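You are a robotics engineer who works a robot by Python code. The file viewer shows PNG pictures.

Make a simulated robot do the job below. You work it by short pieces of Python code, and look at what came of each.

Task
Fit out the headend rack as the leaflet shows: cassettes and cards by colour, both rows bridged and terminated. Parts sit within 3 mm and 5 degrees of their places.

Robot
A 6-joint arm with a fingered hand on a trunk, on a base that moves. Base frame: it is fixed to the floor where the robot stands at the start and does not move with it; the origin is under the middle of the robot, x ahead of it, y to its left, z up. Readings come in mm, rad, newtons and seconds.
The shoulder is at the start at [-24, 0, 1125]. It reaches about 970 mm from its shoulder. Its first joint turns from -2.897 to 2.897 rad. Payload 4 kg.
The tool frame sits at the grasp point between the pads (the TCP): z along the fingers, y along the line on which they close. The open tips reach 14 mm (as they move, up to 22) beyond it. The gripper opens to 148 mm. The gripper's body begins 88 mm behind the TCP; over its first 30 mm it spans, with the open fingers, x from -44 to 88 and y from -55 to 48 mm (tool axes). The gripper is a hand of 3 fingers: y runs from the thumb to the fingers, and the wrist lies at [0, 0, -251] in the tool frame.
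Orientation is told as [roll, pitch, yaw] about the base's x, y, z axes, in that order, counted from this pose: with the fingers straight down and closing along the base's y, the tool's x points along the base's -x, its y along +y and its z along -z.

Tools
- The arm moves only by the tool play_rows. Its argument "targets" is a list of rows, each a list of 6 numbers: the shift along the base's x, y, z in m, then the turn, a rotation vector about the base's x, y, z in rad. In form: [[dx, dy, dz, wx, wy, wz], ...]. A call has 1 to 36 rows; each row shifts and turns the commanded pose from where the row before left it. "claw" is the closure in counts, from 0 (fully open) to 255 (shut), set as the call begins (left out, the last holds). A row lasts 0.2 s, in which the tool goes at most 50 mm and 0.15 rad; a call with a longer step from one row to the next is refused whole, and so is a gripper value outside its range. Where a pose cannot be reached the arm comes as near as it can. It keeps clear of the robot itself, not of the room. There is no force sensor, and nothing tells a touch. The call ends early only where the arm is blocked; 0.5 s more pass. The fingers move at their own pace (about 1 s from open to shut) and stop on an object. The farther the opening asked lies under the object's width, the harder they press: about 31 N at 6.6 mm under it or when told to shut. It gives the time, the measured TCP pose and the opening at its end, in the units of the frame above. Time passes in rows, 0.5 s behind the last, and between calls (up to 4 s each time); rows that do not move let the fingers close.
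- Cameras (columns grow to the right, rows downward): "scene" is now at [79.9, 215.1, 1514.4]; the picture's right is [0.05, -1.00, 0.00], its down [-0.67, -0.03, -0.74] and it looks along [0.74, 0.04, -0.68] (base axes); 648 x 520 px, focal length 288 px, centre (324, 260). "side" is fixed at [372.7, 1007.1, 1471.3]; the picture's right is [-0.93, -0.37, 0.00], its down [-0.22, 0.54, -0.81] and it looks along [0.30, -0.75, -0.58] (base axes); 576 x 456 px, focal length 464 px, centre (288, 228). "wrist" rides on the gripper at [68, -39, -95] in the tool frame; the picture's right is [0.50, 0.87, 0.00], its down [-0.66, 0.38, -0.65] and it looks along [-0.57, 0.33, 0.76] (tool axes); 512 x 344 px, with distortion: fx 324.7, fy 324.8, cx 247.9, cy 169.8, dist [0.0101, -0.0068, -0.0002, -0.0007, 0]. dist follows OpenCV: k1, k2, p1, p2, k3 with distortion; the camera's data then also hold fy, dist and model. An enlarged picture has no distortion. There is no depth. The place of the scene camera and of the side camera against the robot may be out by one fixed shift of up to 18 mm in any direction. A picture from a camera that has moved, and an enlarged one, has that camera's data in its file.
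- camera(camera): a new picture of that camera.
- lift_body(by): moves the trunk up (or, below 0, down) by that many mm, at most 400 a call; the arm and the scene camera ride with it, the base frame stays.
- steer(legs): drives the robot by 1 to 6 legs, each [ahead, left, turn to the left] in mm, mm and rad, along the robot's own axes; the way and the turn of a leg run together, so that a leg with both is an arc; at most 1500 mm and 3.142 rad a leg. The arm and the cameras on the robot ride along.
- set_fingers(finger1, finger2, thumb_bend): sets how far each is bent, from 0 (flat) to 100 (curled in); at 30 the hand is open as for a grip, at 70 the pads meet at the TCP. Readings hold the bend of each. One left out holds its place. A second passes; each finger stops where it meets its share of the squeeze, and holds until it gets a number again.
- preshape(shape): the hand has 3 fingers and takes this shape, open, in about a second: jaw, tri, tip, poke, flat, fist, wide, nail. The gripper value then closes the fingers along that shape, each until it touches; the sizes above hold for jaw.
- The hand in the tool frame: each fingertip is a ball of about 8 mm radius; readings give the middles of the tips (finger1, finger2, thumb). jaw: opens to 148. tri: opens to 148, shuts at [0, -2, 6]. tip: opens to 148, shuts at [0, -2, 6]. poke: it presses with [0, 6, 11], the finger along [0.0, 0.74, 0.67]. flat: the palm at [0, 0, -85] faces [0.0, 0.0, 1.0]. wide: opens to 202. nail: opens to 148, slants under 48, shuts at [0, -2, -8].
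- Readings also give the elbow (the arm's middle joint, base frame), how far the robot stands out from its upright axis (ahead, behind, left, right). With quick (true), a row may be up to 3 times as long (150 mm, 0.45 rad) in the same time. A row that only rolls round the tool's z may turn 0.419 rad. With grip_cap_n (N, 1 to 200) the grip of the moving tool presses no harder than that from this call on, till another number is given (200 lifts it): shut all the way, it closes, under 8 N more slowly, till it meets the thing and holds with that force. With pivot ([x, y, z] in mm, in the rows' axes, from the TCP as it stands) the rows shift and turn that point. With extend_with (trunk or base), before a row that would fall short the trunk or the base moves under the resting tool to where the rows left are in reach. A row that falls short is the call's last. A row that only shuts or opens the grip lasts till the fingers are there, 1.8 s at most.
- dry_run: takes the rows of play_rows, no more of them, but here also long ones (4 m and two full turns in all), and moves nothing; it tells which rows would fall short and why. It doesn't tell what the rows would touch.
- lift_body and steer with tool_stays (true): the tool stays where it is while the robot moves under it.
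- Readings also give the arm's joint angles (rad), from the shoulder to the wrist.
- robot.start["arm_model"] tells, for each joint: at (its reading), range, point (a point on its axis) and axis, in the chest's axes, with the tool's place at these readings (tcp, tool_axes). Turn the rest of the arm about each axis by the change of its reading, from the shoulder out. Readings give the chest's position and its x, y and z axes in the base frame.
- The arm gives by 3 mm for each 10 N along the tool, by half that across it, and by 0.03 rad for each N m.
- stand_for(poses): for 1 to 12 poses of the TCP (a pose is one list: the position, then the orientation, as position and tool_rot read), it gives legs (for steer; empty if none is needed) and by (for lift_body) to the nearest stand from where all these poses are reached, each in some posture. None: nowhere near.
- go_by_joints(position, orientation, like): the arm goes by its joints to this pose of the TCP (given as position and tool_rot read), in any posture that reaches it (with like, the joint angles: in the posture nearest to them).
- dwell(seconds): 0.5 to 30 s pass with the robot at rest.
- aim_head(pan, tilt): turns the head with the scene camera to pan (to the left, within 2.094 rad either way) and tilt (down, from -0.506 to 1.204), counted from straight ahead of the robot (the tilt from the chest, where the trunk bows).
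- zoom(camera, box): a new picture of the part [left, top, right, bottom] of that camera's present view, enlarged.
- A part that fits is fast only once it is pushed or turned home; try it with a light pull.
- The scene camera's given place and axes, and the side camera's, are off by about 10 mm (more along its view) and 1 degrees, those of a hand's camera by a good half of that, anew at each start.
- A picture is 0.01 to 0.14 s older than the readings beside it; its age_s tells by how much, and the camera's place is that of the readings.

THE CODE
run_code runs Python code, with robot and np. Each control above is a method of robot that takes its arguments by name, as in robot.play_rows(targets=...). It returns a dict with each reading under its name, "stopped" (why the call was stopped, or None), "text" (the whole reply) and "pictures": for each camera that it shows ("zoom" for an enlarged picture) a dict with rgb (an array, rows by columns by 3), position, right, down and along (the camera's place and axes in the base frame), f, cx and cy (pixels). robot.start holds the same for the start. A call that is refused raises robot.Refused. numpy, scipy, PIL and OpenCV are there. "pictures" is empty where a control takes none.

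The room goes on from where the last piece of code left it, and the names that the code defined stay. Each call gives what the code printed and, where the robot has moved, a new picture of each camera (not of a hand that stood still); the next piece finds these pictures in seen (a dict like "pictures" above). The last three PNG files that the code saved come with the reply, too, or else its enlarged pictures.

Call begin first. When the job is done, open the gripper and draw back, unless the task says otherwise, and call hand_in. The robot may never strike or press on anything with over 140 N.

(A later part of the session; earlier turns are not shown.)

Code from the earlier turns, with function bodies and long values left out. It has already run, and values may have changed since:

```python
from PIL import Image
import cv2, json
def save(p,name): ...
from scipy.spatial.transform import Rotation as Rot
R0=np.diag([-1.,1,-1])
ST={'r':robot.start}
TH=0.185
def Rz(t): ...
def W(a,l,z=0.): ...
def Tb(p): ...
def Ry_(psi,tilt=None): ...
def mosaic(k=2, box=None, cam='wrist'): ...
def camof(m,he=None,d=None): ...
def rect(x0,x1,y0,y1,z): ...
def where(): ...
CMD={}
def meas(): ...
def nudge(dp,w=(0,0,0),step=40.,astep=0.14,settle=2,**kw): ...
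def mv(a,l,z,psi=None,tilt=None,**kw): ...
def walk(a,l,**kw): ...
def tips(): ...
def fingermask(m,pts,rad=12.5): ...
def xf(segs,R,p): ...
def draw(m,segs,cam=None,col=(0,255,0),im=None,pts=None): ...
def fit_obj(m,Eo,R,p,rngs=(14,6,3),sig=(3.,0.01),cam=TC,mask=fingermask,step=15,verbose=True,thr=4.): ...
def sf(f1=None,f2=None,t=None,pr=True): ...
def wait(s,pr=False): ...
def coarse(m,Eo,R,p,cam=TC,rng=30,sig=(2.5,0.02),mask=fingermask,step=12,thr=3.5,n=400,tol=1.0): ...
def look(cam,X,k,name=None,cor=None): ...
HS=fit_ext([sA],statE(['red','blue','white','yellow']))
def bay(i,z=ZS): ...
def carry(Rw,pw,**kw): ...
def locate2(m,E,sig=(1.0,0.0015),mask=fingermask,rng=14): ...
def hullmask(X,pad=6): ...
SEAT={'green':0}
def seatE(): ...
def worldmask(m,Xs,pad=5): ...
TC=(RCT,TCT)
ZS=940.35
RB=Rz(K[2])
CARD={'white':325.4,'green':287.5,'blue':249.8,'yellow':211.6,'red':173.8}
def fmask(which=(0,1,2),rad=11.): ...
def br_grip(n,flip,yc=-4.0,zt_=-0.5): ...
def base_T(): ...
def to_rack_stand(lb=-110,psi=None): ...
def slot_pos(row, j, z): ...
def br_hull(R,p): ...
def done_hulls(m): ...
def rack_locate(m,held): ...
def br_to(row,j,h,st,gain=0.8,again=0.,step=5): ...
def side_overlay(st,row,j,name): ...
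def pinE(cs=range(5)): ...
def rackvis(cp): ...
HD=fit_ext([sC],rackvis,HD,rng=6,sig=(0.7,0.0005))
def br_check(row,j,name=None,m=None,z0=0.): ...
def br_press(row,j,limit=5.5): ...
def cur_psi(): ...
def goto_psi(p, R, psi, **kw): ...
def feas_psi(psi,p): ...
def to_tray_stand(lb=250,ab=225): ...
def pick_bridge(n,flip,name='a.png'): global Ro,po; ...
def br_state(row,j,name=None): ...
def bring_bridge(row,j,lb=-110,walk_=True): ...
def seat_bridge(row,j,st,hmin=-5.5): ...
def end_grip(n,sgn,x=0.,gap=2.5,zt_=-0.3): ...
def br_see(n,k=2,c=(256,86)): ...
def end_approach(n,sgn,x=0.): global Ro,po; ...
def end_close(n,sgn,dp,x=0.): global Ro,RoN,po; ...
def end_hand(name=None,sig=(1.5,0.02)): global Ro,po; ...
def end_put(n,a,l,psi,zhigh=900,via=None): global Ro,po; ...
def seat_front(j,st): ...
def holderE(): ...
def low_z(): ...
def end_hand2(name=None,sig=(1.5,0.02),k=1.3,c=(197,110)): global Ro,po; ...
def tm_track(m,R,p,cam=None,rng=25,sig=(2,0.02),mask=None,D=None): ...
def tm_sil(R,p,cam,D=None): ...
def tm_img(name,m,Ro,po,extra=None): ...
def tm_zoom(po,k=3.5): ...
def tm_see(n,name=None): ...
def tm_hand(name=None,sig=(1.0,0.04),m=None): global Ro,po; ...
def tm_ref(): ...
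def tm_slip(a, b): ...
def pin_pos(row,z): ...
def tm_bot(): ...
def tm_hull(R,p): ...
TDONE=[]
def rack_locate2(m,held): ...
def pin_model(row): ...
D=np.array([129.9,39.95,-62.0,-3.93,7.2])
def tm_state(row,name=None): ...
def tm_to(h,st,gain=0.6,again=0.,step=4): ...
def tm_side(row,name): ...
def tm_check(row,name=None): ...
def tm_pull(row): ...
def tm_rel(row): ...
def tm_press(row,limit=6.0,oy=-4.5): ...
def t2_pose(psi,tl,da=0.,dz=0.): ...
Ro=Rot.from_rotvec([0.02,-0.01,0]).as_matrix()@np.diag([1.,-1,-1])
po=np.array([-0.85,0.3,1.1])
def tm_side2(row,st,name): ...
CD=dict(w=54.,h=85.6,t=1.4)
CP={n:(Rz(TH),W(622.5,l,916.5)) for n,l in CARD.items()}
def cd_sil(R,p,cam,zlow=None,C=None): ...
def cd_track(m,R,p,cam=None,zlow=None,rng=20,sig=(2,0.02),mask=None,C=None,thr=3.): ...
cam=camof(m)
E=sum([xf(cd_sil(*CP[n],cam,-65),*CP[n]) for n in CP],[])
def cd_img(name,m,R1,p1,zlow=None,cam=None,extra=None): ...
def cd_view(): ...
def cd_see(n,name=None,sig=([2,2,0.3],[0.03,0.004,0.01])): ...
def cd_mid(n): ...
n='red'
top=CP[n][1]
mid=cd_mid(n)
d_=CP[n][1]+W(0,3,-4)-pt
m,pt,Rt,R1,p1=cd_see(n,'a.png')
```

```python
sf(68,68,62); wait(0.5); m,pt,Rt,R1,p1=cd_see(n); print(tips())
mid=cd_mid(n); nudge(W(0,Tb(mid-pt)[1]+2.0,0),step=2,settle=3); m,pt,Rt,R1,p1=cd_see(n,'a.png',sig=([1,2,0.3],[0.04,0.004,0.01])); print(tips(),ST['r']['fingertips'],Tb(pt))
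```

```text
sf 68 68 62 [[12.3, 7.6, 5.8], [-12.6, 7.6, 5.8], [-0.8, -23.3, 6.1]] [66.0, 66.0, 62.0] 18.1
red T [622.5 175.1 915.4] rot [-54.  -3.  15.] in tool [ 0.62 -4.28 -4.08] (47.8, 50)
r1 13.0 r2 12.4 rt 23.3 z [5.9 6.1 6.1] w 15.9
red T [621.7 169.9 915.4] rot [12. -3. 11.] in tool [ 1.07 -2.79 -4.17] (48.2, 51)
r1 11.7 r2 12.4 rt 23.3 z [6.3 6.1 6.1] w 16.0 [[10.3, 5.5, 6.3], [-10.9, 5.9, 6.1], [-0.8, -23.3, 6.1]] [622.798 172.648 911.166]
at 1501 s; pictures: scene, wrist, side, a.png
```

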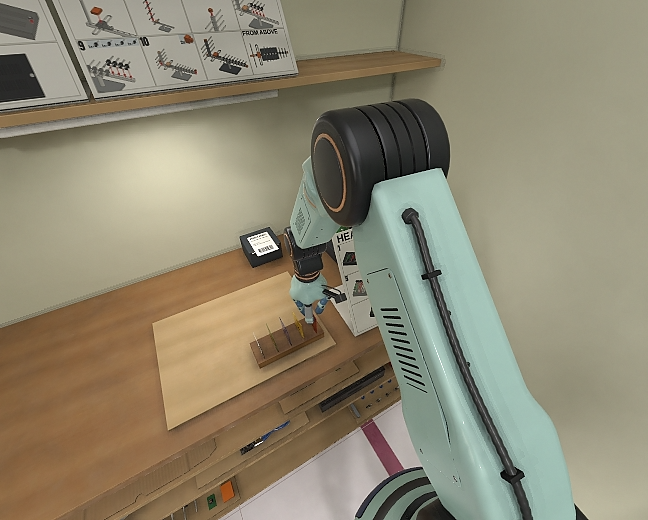

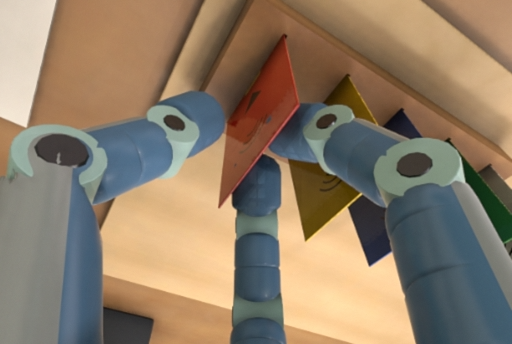

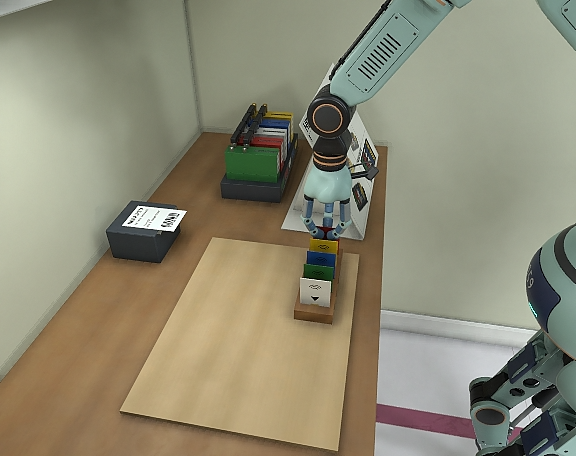

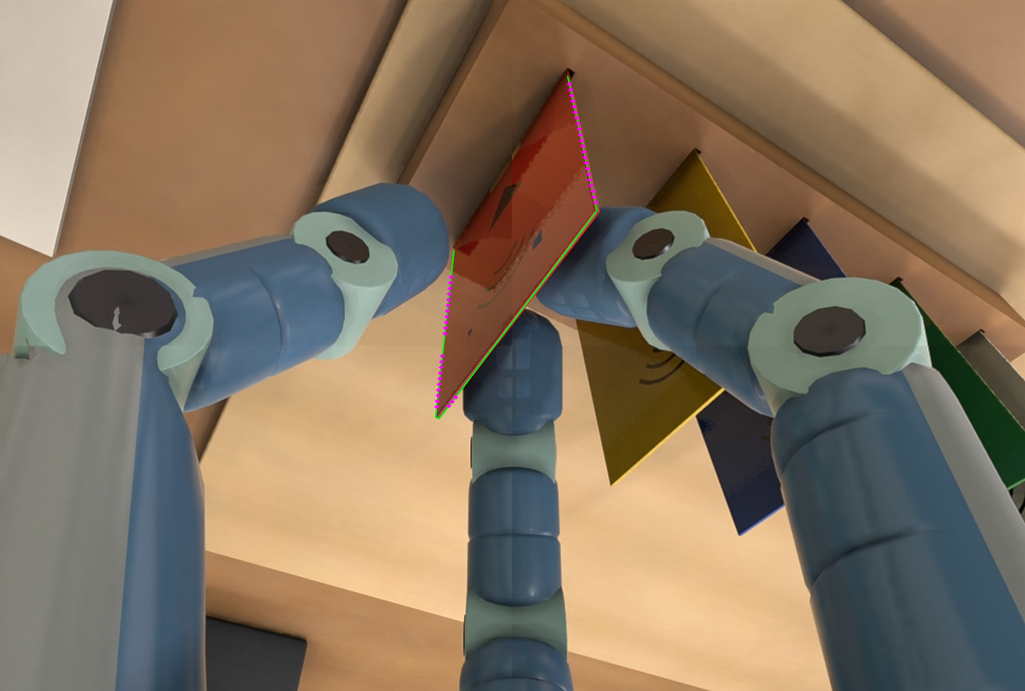

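```python
def cd_hand(name=None,zlow=None,sig=([1,1,1],[0.03,0.02,0.02]),m=None):
    global Ro,po
    m=mosaic(2) if m is None else m
    Ro,po=cd_track(m,Ro,po,zlow=zlow,sig=sig,mask=fmask((2,),11.5))
    print('in hand',po.round(2),(Rot.from_matrix(Ro@R0.T).as_rotvec()*1000).round(0),'bottom',(po+Ro@[0,0,-CD['h']]).round(1),m['score'],ST['r']['fingertips'])
    if name: cd_img(name,m,Ro,po,zlow)
    return m
Ro,po=R1,p1
sf(t=66); sf(t=68); cd_hand(zlow=-62); sf(t=71.5); wait(0.6); cd_hand('a.png',zlow=-62)
nudge([0,0,8],step=3,settle=3); cd_hand('b.png',zlow=-70)
s=look('side',CP[n][1],6,'c.png',cor=HD)
```

```text
sf None None 66 [[10.3, 5.5, 6.3], [-10.9, 5.9, 6.1], [-0.6, -16.5, 6.0]] [68.0, 68.0, 66.0] 8.9
sf None None 68 [[10.3, 5.5, 6.3], [-10.9, 5.9, 6.1], [0.0, -11.6, 6.1]] [68.0, 68.0, 68.0] 5.8
in hand [ 1.19 -2.6  -4.21] [-17.  -5.   2.] bottom [ 0.8 -1.1 81.4] (62.5, 67) [[10.3, 5.5, 6.3], [-10.9, 5.9, 6.1], [0.0, -11.6, 6.1]]
sf None None 71.5 [[10.3, 5.5, 6.3], [-9.6, 5.6, 6.6], [0.1, -6.2, 6.2]] [68.0, 68.0, 70.0] 1.8
in hand [ 1.27 -0.87 -4.25] [ 6. -4. -0.] bottom [ 0.9 -1.4 81.4] (61.7, 64) [[10.3, 5.5, 6.3], [-9.6, 5.6, 6.6], [0.1, -6.2, 6.2]]
in hand [ 0.59 -0.59 -3.65] [21.  1. -4.] bottom [ 0.7 -2.4 81.9] (65.2, 67) [[10.3, 5.5, 6.3], [-9.6, 5.6, 6.6], [0.1, -6.2, 6.2]]
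at 1506 s; pictures: scene, wrist, side, a.png, b.png, c.png
```

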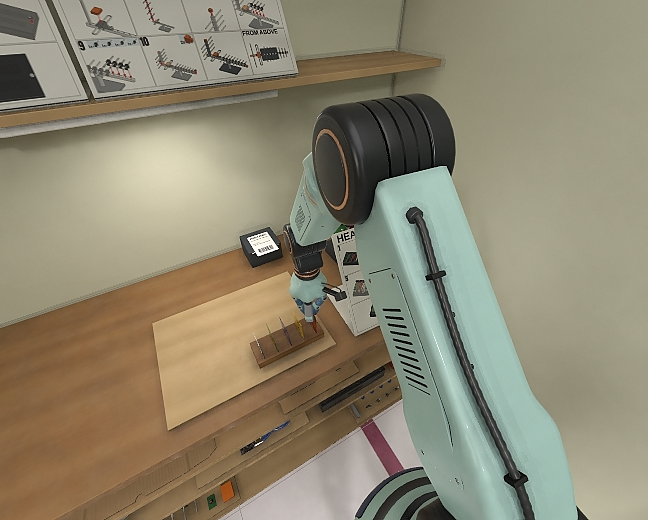

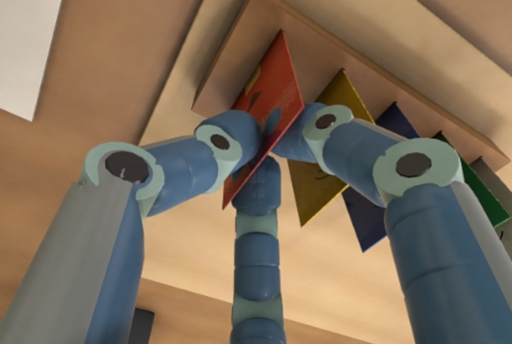

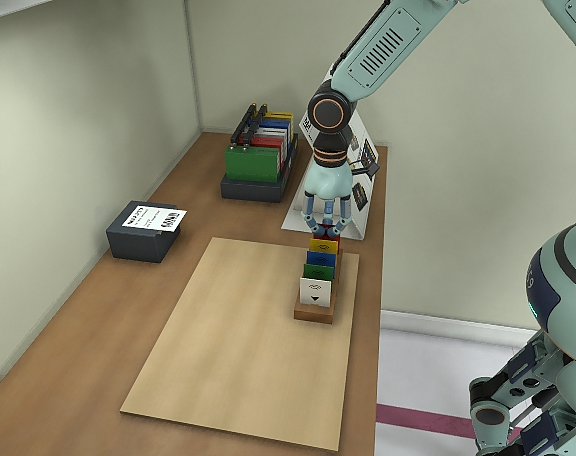

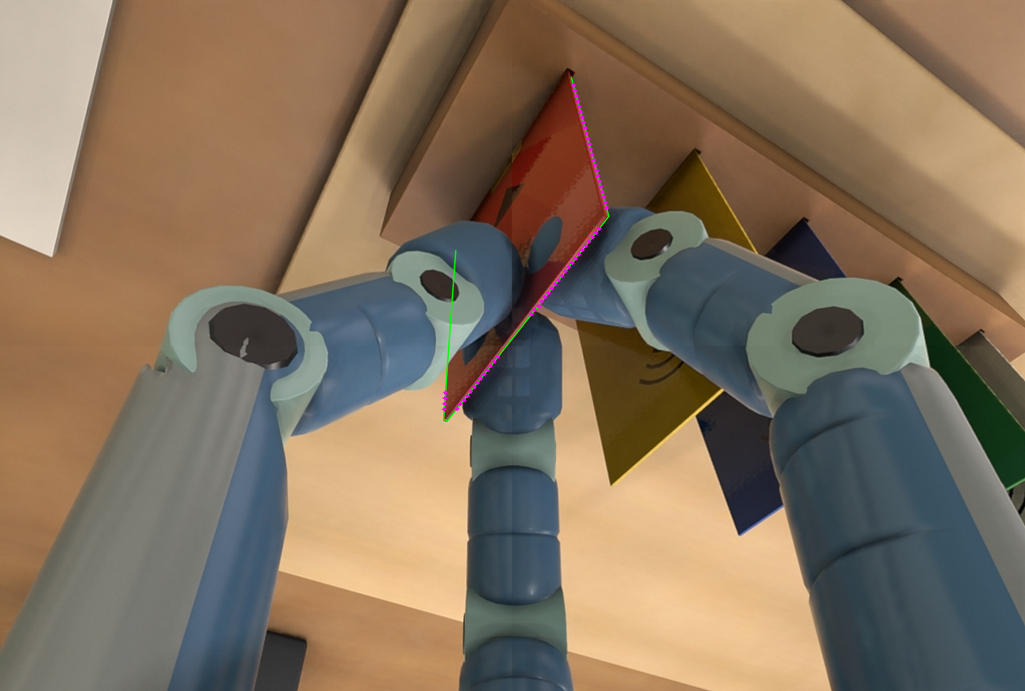

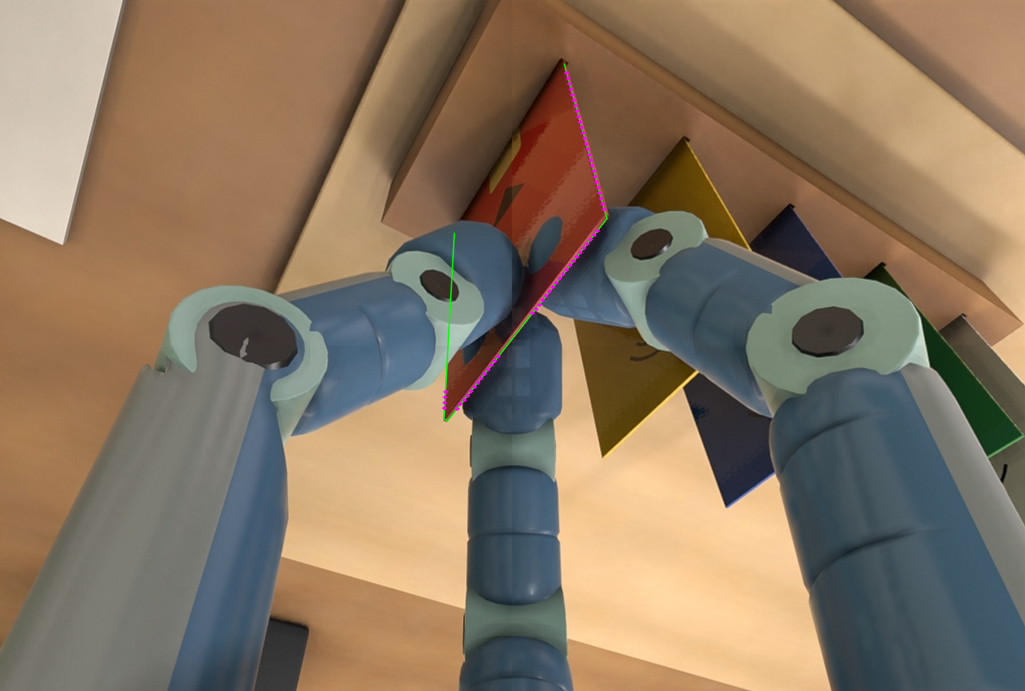

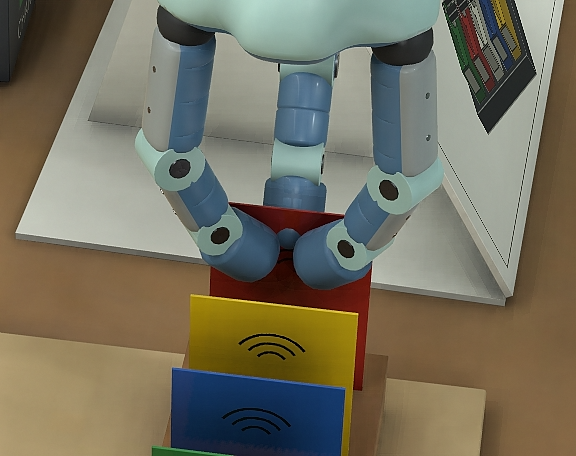

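```python
nudge([0,0,22],step=4,settle=3); m=cd_hand('a.png',sig=([1,1,1],[0.05,0.02,0.02])); print(m['eres'])
wait(2); m=cd_hand(); 
nudge([0,0,75],step=12,settle=3); m=cd_hand('b.png'); print(m['eres'])
pt,Rt=meas(); s=look('side',pt+[0,0,-35],5,cor=HD); cs=camof(s,HD); R1,p1=Rt@Ro,pt+Rt@po
Image.fromarray(cv2.resize(draw(s,xf(cd_sil(R1,p1,cs),R1,p1),cs),None,fx=1.8,fy=1.8,interpolation=cv2.INTER_CUBIC)).save('c.png')
```

```text
in hand [ 0.33 -0.47 -3.38] [13. -0. -2.] bottom [ 0.3 -1.6 82.2] (98.8, 104) [[10.3, 5.5, 6.3], [-9.6, 5.6, 6.6], [0.1, -6.2, 6.2]]
[(0, 26, 0.0), (1, 33, 0.03), (4, 30, 0.06), (5, 5, -0.01)]
in hand [ 0.34 -0.47 -3.4 ] [13. -1. -2.] bottom [ 0.3 -1.6 82.2] (99.1, 104) [[10.3, 5.5, 6.3], [-9.6, 5.6, 6.6], [0.1, -6.2, 6.2]]
in hand [ 0.22 -0.41 -3.24] [12. -1. -1.] bottom [ 0.1 -1.5 82.3] (93.7, 102) [[10.3, 5.5, 6.3], [-9.6, 5.6, 6.6], [0.1, -6.2, 6.2]]
[(0, 26, 0.0), (1, 33, -0.02), (4, 29, 0.01), (5, 4, -0.03)]
at 1513 s; pictures: scene, wrist, side, a.png, b.png, c.png
```

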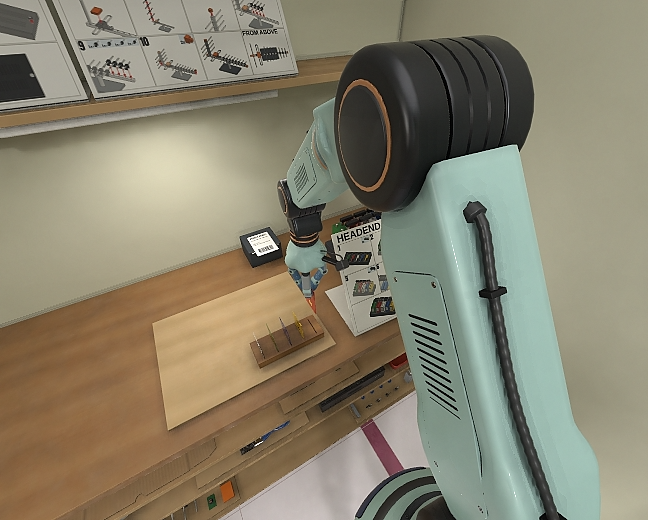

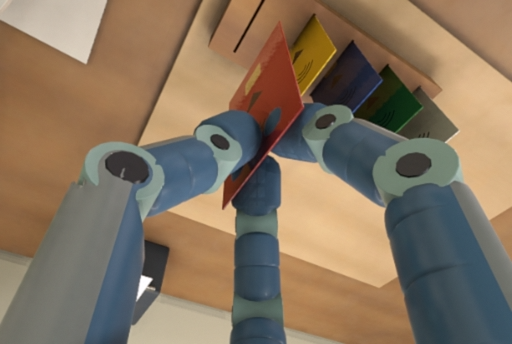

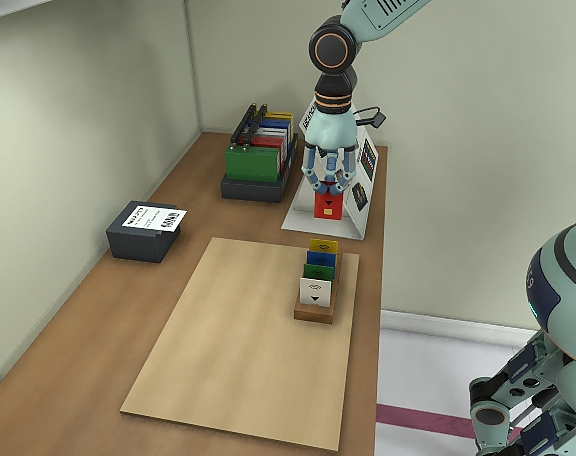

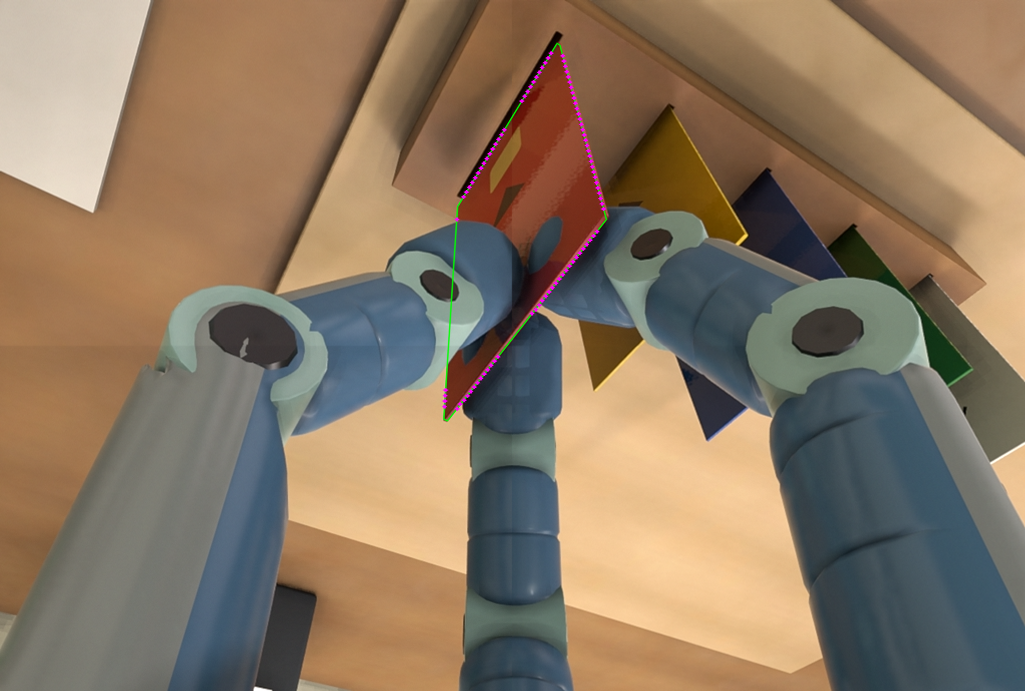

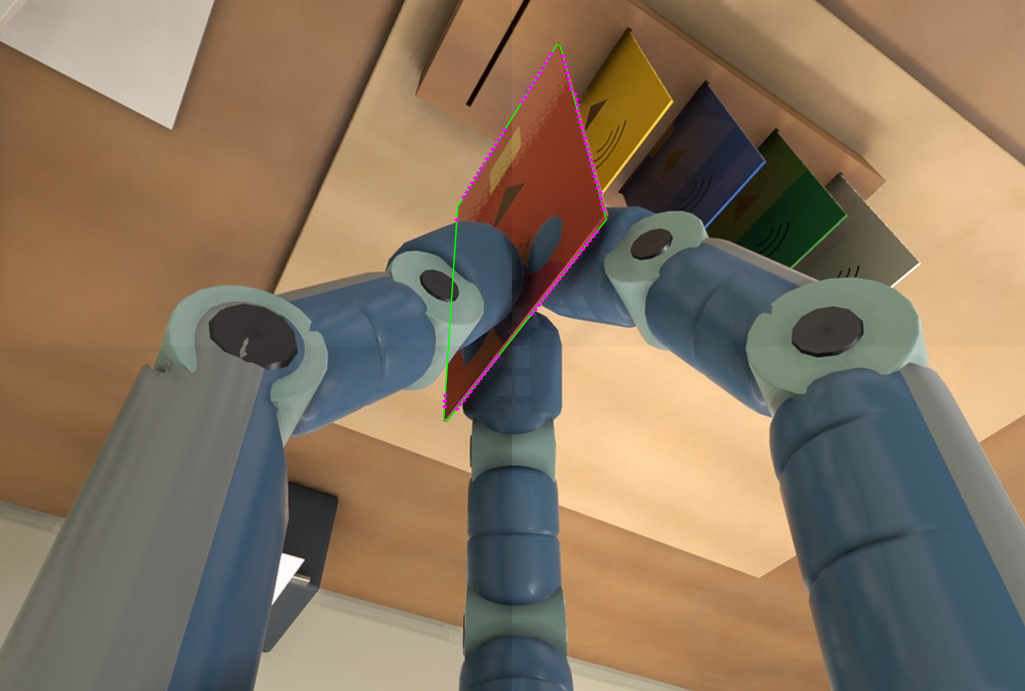

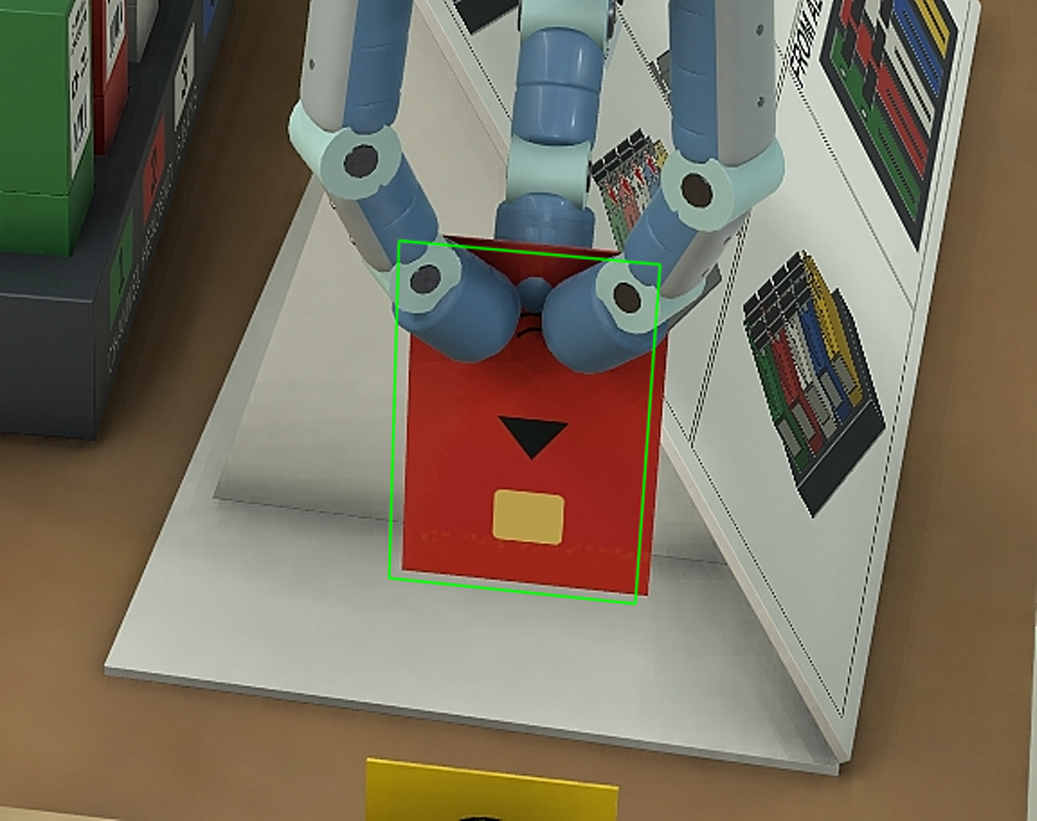

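```python
del CARD['red']
robot.aim_head(pan=-0.5,tilt=0.6)
p=Tb(CMD['p']); mv(660,330,1040,step=25)
LV=[]
def leaf_view(name):
    out=[]
    for X in (W(690,75,1094),W(690,-365,1094)):
        z=look('scene',X,5,cor=HS); out.append(z)
    Image.fromarray(np.hstack([draw(z,[(W(690,75,1094),W(690,-365,1094))],camof(z,HS)) for z in out])).save(name); LV.append(out)
leaf_view('a.png')
dl=-100-base_T()[1]; mv(650,230-dl,1040,step=25); walk(238,-100); 
mv(700,300,1050,step=25,settle=2)
leaf_view('b.png'); m=cd_hand(); where()
```

```text
base [ 240.25 -103.56] 0.158 t 1523.0
in hand [ 0.88 -0.88 -2.45] [ 2. -9.  0.] bottom [ 0.1 -1.1 83.1] (95.9, 98) [[10.3, 5.5, 6.3], [-9.6, 5.6, 6.6], [0.1, -6.2, 6.2]]
T [ 700.   299.9 1049.1] rpy [ 0.002  0.    -0.003] w 1.5 q [-0.745, 0.723, 0.0, 1.23, -0.049, 1.138, -0.831] t 1525.7
at 1526 s; pictures: scene, wrist, side, a.png, b.png
```

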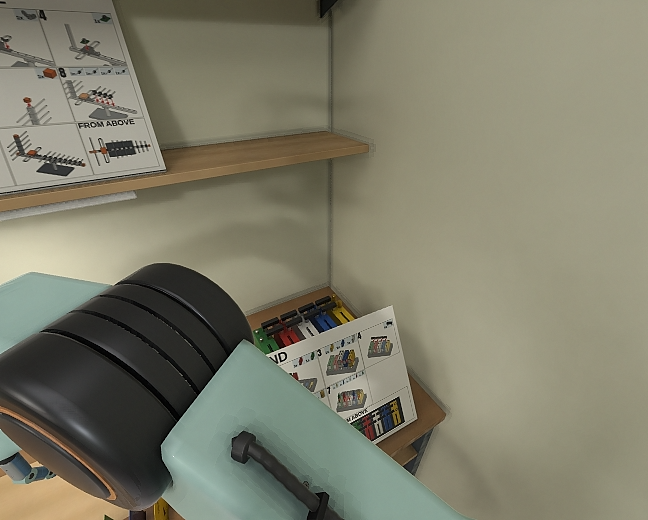

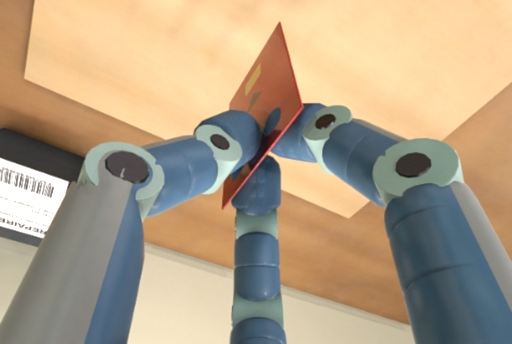

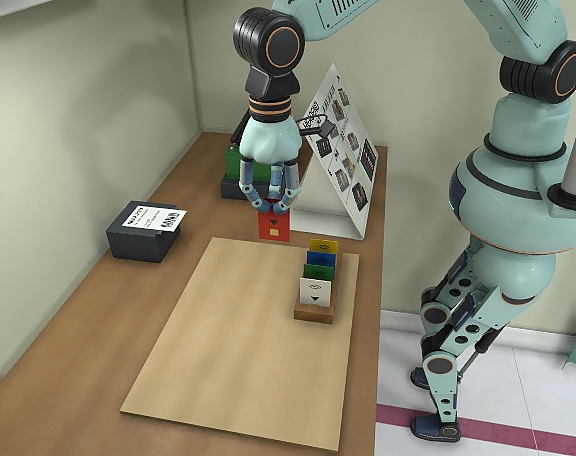

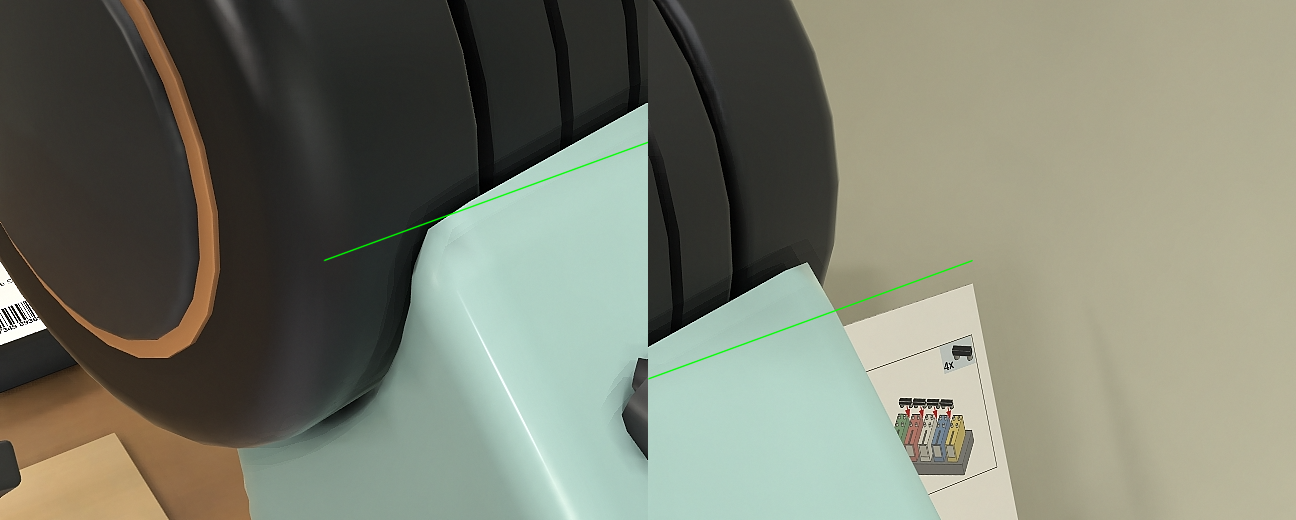

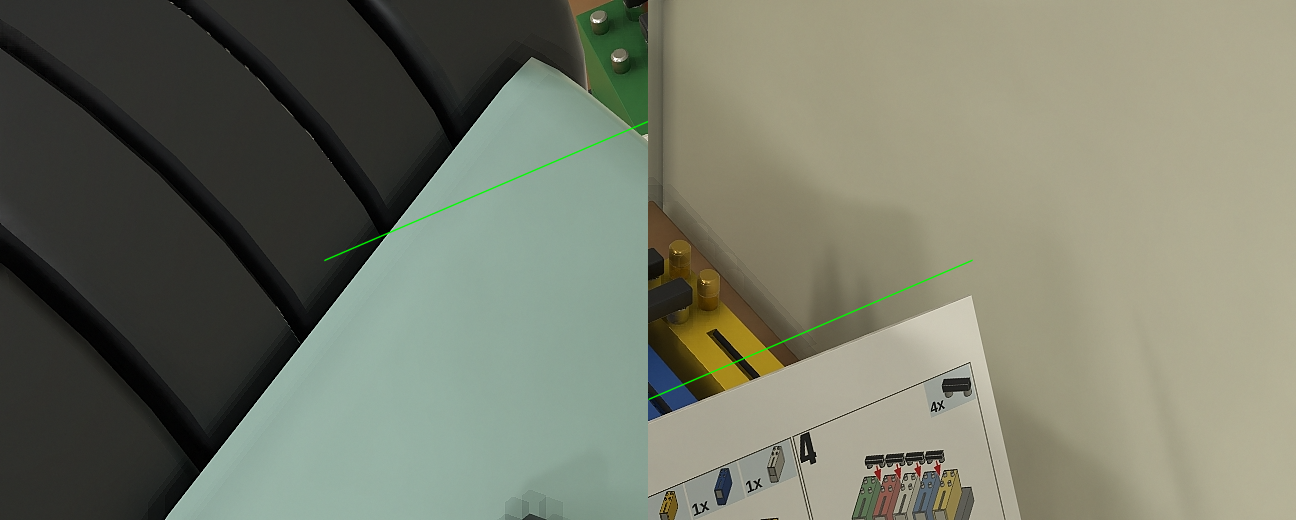

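```python
def tri2(obs):
    A=np.zeros((3,3));b=np.zeros(3);L=[]
    for z,cor,uv in obs:
        Rc,pc=camof(z,cor); d=Rc@[(uv[0]-z['cx'])/z['f'],(uv[1]-z['cy'])/z['f'],1]; d/=np.linalg.norm(d); M=np.eye(3)-np.outer(d,d);A+=M;b+=M@pc;L.append((pc,M))
    X=np.linalg.solve(A,b); return Tb(X).round(1),[round(float(np.linalg.norm(M@(X-o))),1) for o,M in L]
print(tri2([(LV[0][1],HS,(324.5,284)),(LV[1][1],HS,(323,296))]))
s=look('side',W(680,75,1090),6,'a.png',cor=HD); cs=camof(s,HD)
Image.fromarray(draw(s,[(W(680,75,1090),W(680,-365,1090))],cs)).save('a.png')
```

```text
(array([ 677.7, -354.6, 1085.7]), [0.5, 0.5])
at 1526 s; pictures: a.png
```

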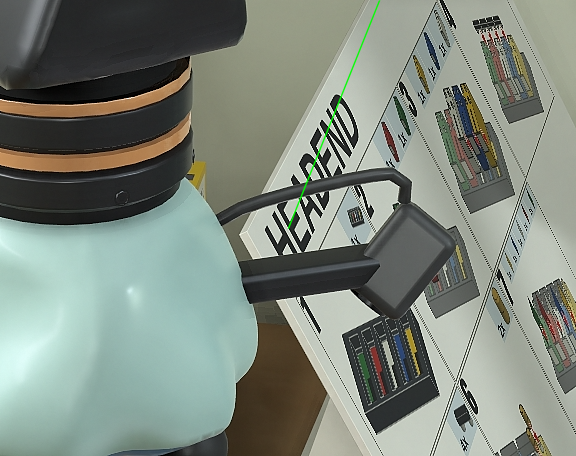

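```python
robot.aim_head(pan=-0.5,tilt=0.75)
CIN=[]; CTOP=ZS+28
def slot_c(i,z): return bay(i,z)+RB@[(D[2]+D[3])/2,0,0]
def cd_hull(R,p,h=None): 
    h=CD['h'] if h is None else h
    return np.array([R@np.array([x,y,z])+p for x in (-27,27) for y in (-0.8,0.8) for z in (-h,0)])
def rack_locate3(m,held,extra=[]):
    hm=hullmask(held,4) if held is not None else fingermask
    hs=done_hulls(m)+worldmask(m,[tm_hull(np.eye(3),pin_pos(r,ZS+24)) for r in TDONE]+[cd_hull(RB,slot_c(i,CTOP+2),CTOP+2-ZS) for i in CIN]+extra)
    def mask(m,pts):
        b=hm(m,pts)|fmask((0,1,2),13)(m,pts)
        for h in hs: b|=np.array([cv2.pointPolygonTest(h,(float(u),float(v)),True)>-4 for u,v in pts],bool)
        return b
    return locate2(m,seatE(),mask=mask)
def cd_state(i,name=None,refit=True,depth=0.):
    global Ro,po
    m=mosaic(2); old=(Ro.copy(),po.copy()); zl=None if depth<=0 else -(CD['h']-depth-3)
    if refit:
        Ro,po=cd_track(m,Ro,po,zlow=zl,sig=([0.5,0.5,0.7],[0.015,0.008,0.008]),mask=fmask((2,),11.5),rng=12); sc=m['score']
    else: sc=None
    pts=m.get('pts')
    pt,Rt=rack_locate3(m,cd_hull(Ro,po,CD['h']-max(depth,0)))
    Rw,pw=Rt@Ro,pt+Rt@po; c=slot_c(i,ZS)
    e=np.array([RB.T@(pw+Rw@[sx*27,0,-CD['h']]-c) for sx in (-1,1)]); rot=Rot.from_matrix(RB.T@Rw).as_rotvec()
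    print('hand',po.round(1),(Rot.from_matrix(Ro@R0.T).as_rotvec()*1000).round(0),sc,'| corners',e[0].round(1),e[1].round(1),'rot',(rot*1000).round(0),'give',(RB.T@(pt-CMD['p'])).round(1),m['score'])
    if name: Image.fromarray(draw(m,seatE(),camof(m,None,m['d']),im=draw(m,xf(cd_sil(Ro,po,TC,zl),Ro,po),TC,col=(255,255,0)))[:520,200:900]).resize((1120,832),Image.BICUBIC).save(name)
    return dict(pt=pt,Rt=Rt,Rw=Rw,pw=pw,e=e,rot=rot,give=(pt-CMD['p'])[2],slip=np.linalg.norm(po-old[1]),sc=sc)
def cd_to(i,h,st,gain=0.7,again=0.,step=5):
    w=-RB@st['rot']*again; b=st['pw']+st['Rw']@[0,0,-CD['h']]; db=slot_c(i,ZS+h)-b; db[:2]*=gain
    nudge(db-np.cross(w,b-st['pt']),w,step=step,settle=3)
def cd_side(i,st,name,zl=None):
    s=look('side',slot_c(i,975),6,cor=HD); cs=camof(s,HD); k=3
    s4=dict(s); s4['rgb']=cv2.resize(s['rgb'],None,fx=k,fy=k,interpolation=cv2.INTER_CUBIC); s4['f']=s['f']*k; s4['cx']=s['cx']*k+(k-1)/2; s4['cy']=s['cy']*k+(k-1)/2
    E=xf(rect(D[2],D[3],-3.6,3.6,0),RB,bay(i,ZS)); im=draw(s4,E,cs)
    if st is not None: im=draw(s4,xf(cd_sil(st['Rw'],st['pw'],cs,zl),st['Rw'],st['pw']),cs,col=(255,0,255),im=im)
    Image.fromarray(im[230:1080,440:1290]).save(name)
print(SEAT); i=SEAT['red']
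mv(825,200,1058,0.035,step=30); carry(RB,slot_c(i,1061.5),step=30,settle=2)
carry(RB,slot_c(i,ZS+20+CD['h']),step=8,settle=4)
st=cd_state(i,'a.png'); cd_side(i,st,'b.png')
```

```text
{'green': 0, 'red': 1, 'white': 2, 'blue': 3, 'yellow': 4}
hand [ 1.1 -1.  -4.2] [  8. -11.   1.] (91.2, 102) | corners [-27.4  -1.4  23.7] [26.6 -1.4 23.8] rot [-9. -1. -1.] give [-0.3 -0.6  1.9] (119.2, 137)
at 1534 s; pictures: scene, wrist, side, a.png, b.png
```

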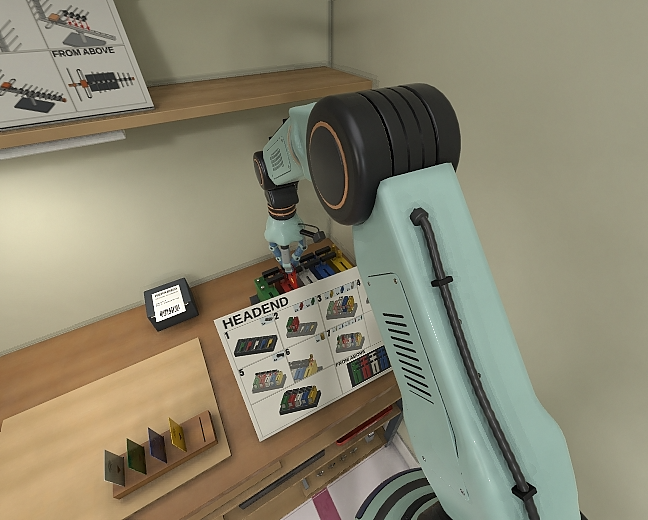

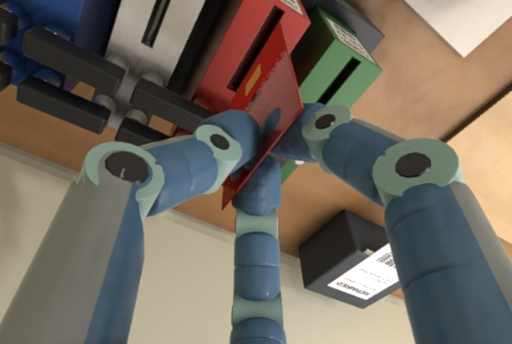

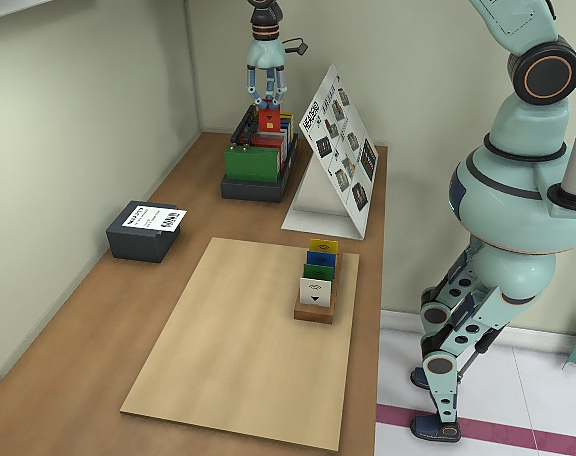

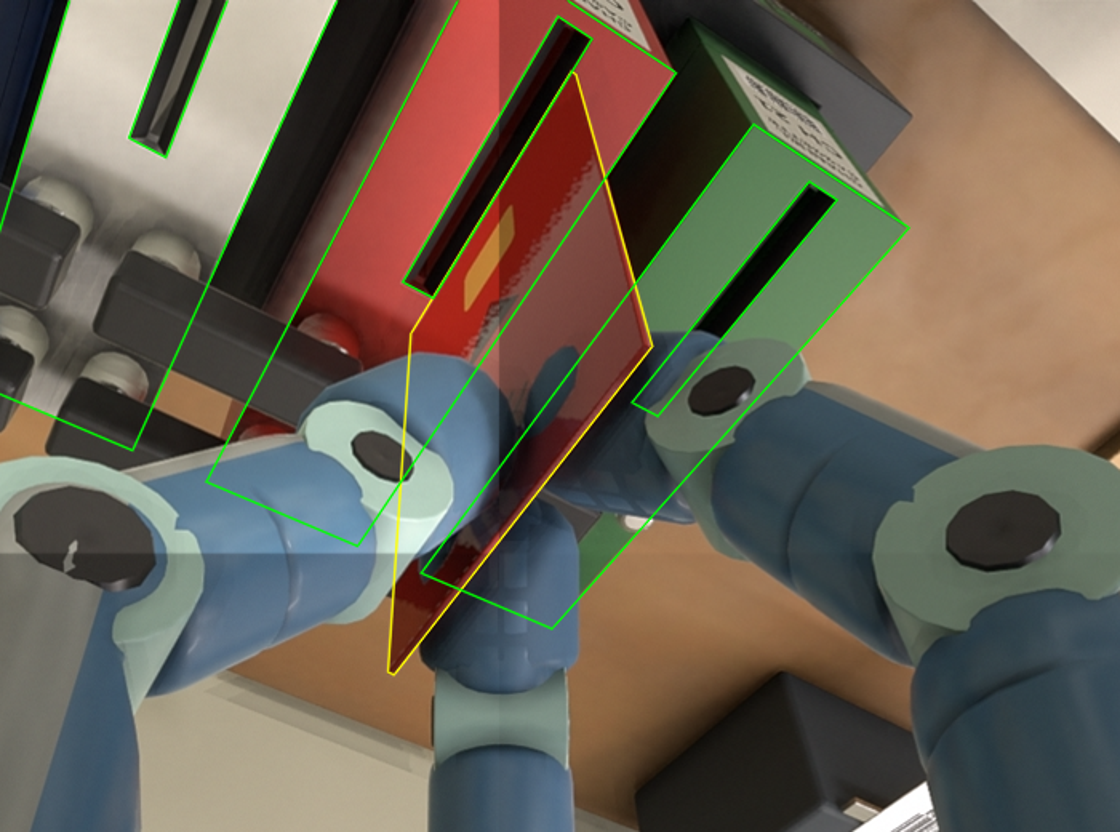

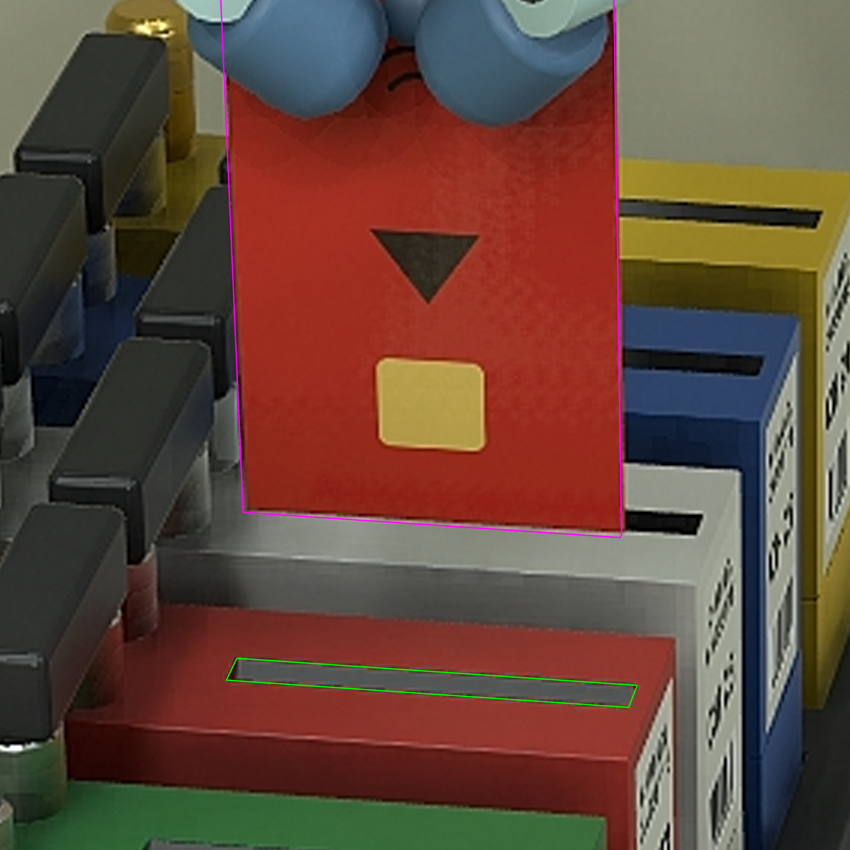

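```python
cd_to(i,6,st,gain=0.8,again=0.7); st=cd_state(i)
for k in range(3):
    if np.abs(st['e'].mean(0)[:2]).max()<0.8: break
    cd_to(i,4,st,gain=0.6); st=cd_state(i)
z0=po[2]; g0=st['give']
for h in (-4,-10,-20,-32):
    cd_to(i,h,st,gain=0.3,step=3); st=cd_state(i,'a.png',depth=-h)
    if po[2]<z0-2.2 or st['give']-g0>2.2: print('stop'); break
cd_side(i,st,'b.png')
```

```text
hand [ 1.  -0.8 -3.9] [  6. -16.   4.] (93.6, 101) | corners [-26.9   0.6   4.1] [27.1  0.4  4.5] rot [ 5. -6. -3.] give [-0.7 -0.5  0.5] (135.2, 151)
hand [ 1.  -0.9 -4.1] [  7. -16.   4.] (63.0, 68) | corners [-26.6   0.4  -4. ] [27.4  0.2 -3.7] rot [ 2. -6. -3.] give [-0.3 -0.2  0.5] (133.2, 154)
hand [ 1.1 -1.  -4.4] [ 11. -18.   6.] (63.2, 67) | corners [-25.6   0.7 -10. ] [28.4  0.4 -9.5] rot [-2. -8. -5.] give [0.6 0.5 0.5] (139.9, 159)
hand [ 1.1 -0.9 -4. ] [ 16. -20.   4.] (59.7, 64) | corners [-26.7   0.2 -21.6] [ 27.3   0.  -21.1] rot [ -6. -10.  -3.] give [-0.2  0.5 -0.6] (140.8, 160)
hand [ 0.5 -0.8 -3.8] [ 10. -13.  -1.] (57.5, 60) | corners [-27.1  -0.1 -31.4] [ 26.9   0.1 -31.3] rot [ 0. -3.  3.] give [-0.5 -0.3  0.4] (145.5, 163)
at 1543 s; pictures: scene, wrist, side, a.png, b.png
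```

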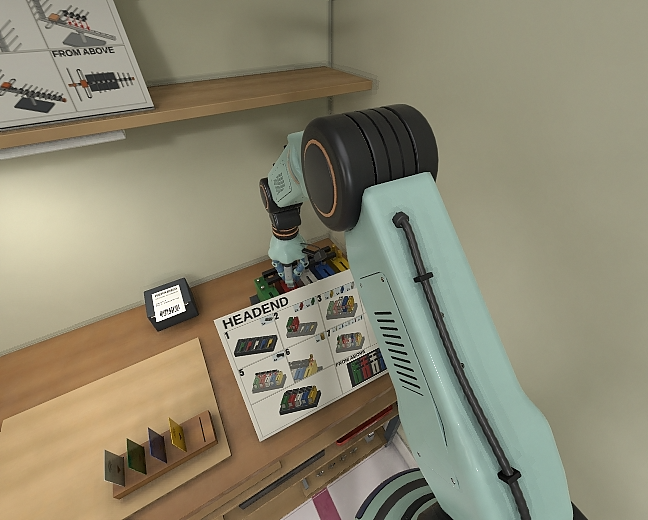

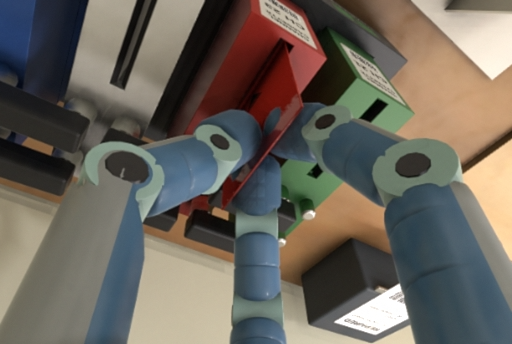

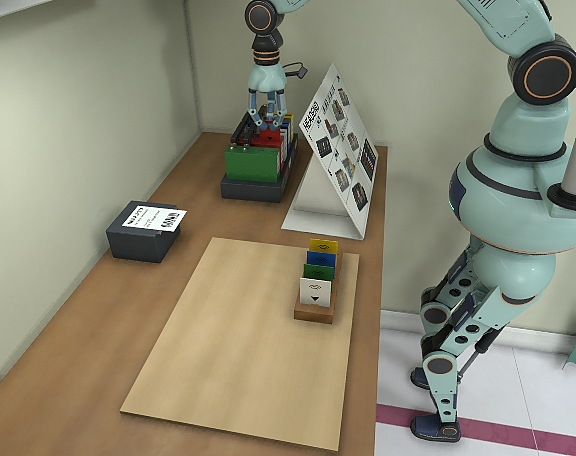

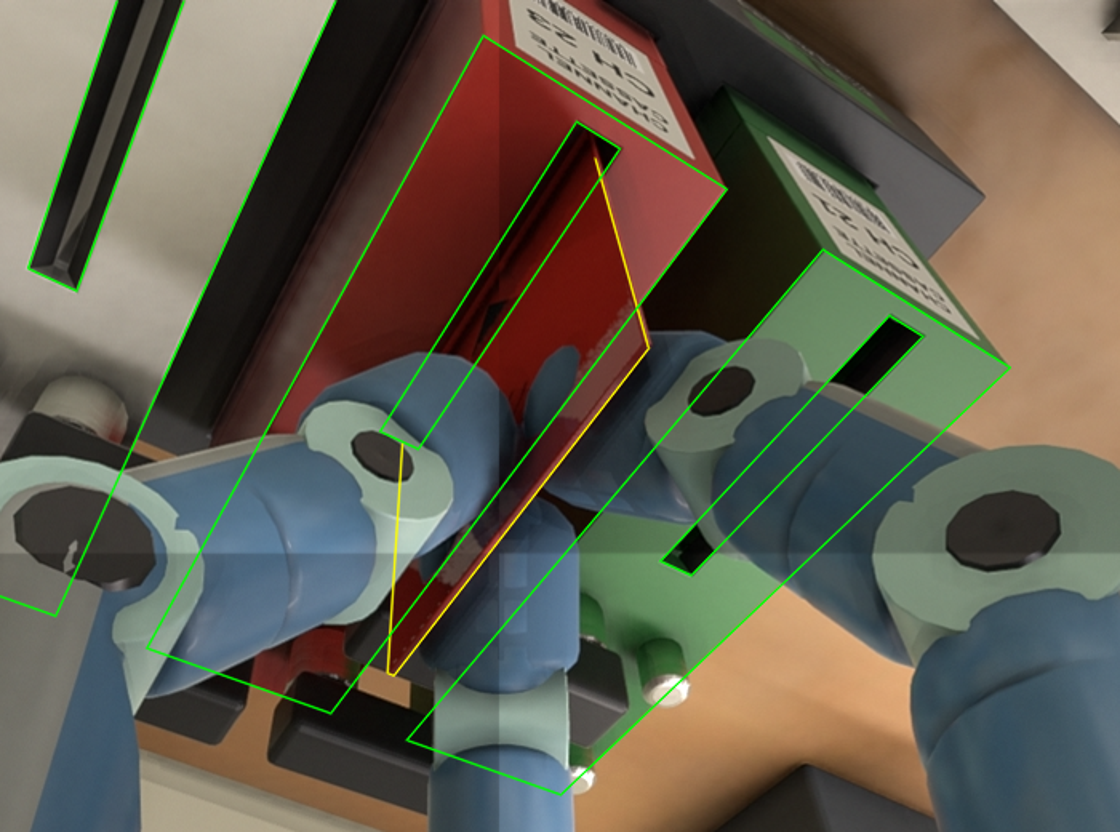

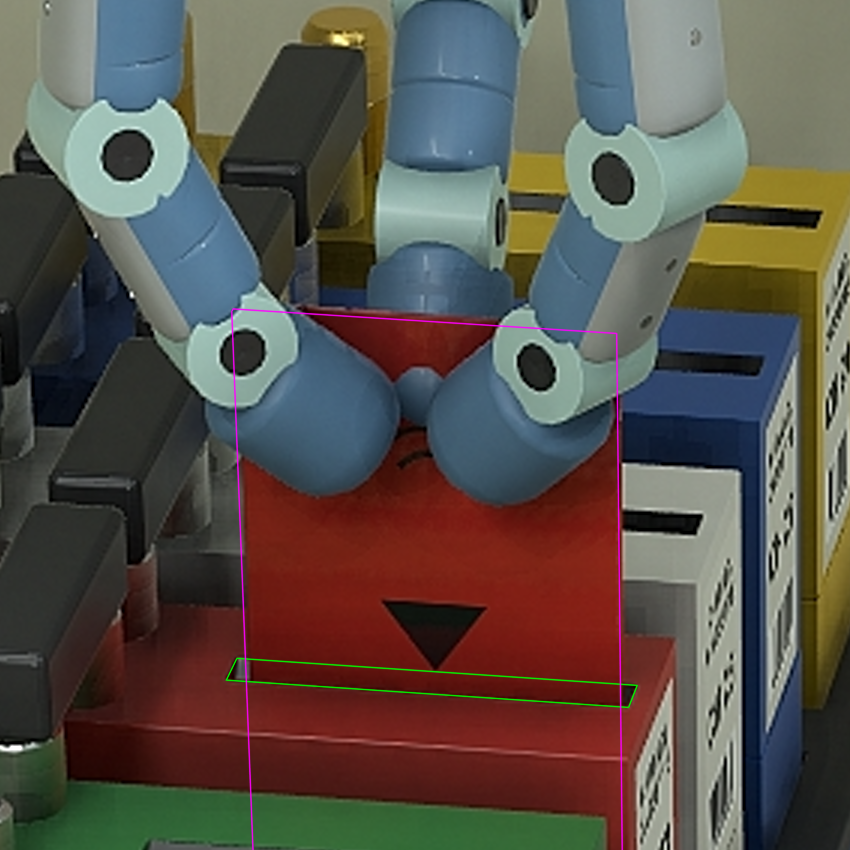

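```python
z0=po[2]; g0=st['give']
for h in (-36,-40,-44,-48,-52,-56,-59):
    cd_to(i,h,st,gain=0.2,step=3); st=cd_state(i,'a.png',depth=-h)
    if po[2]<z0-1.5 or st['give']-g0>1.8: print('stop'); break
cd_side(i,st,'b.png'); print(tips())
```

```text
hand [ 0.5 -0.9 -3.8] [  6. -10.   1.] (53.8, 59) | corners [-25.1  -0.4 -36.3] [ 28.9  -0.5 -36.3] rot [ 4. -1. -1.] give [ 1.7 -1.   0.1] (141.9, 167)
hand [ 0.4 -0.8 -3.8] [ 7. -9. -1.] (54.9, 58) | corners [-27.   -0.1 -39.8] [ 27.    0.  -39.9] rot [3. 2. 3.] give [ 0.3 -0.6  0.2] (142.8, 162)
hand [ 0.6 -1.  -4.2] [  8. -15.  -2.] (54.1, 56) | corners [-27.1   0.1 -44.2] [ 26.9   0.3 -44. ] rot [ 2. -4.  3.] give [-0.1 -0.1 -0.3] (143.1, 164)
hand [ 0.8 -1.2 -4.4] [  8. -19.  -2.] (54.3, 55) | corners [-27.   -0.9 -48.3] [ 27.   -0.7 -47.8] rot [ 3. -9.  3.] give [-0.4 -0.9 -0.6] (144.9, 164)
hand [ 0.2 -1.1 -4.7] [ -2. -11.   0.] (53.2, 55) | corners [-26.7   0.2 -50.5] [ 27.3   0.2 -50.4] rot [12. -2.  1.] give [ 0.  -1.   0.7] (140.8, 165)
hand [-0.  -1.  -6.5] [-11. -15.   2.] (53.4, 59) | corners [-26.1   1.1 -52.3] [ 27.9   1.  -52. ] rot [20. -6. -1.] give [ 0.1 -0.9  2.8] (140.6, 161)
stop
r1 10.9 r2 11.3 rt 6.2 z [6.1 5.5 6.2] w 0.6
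at 1551 s; pictures: scene, wrist, side, a.png, b.png
```

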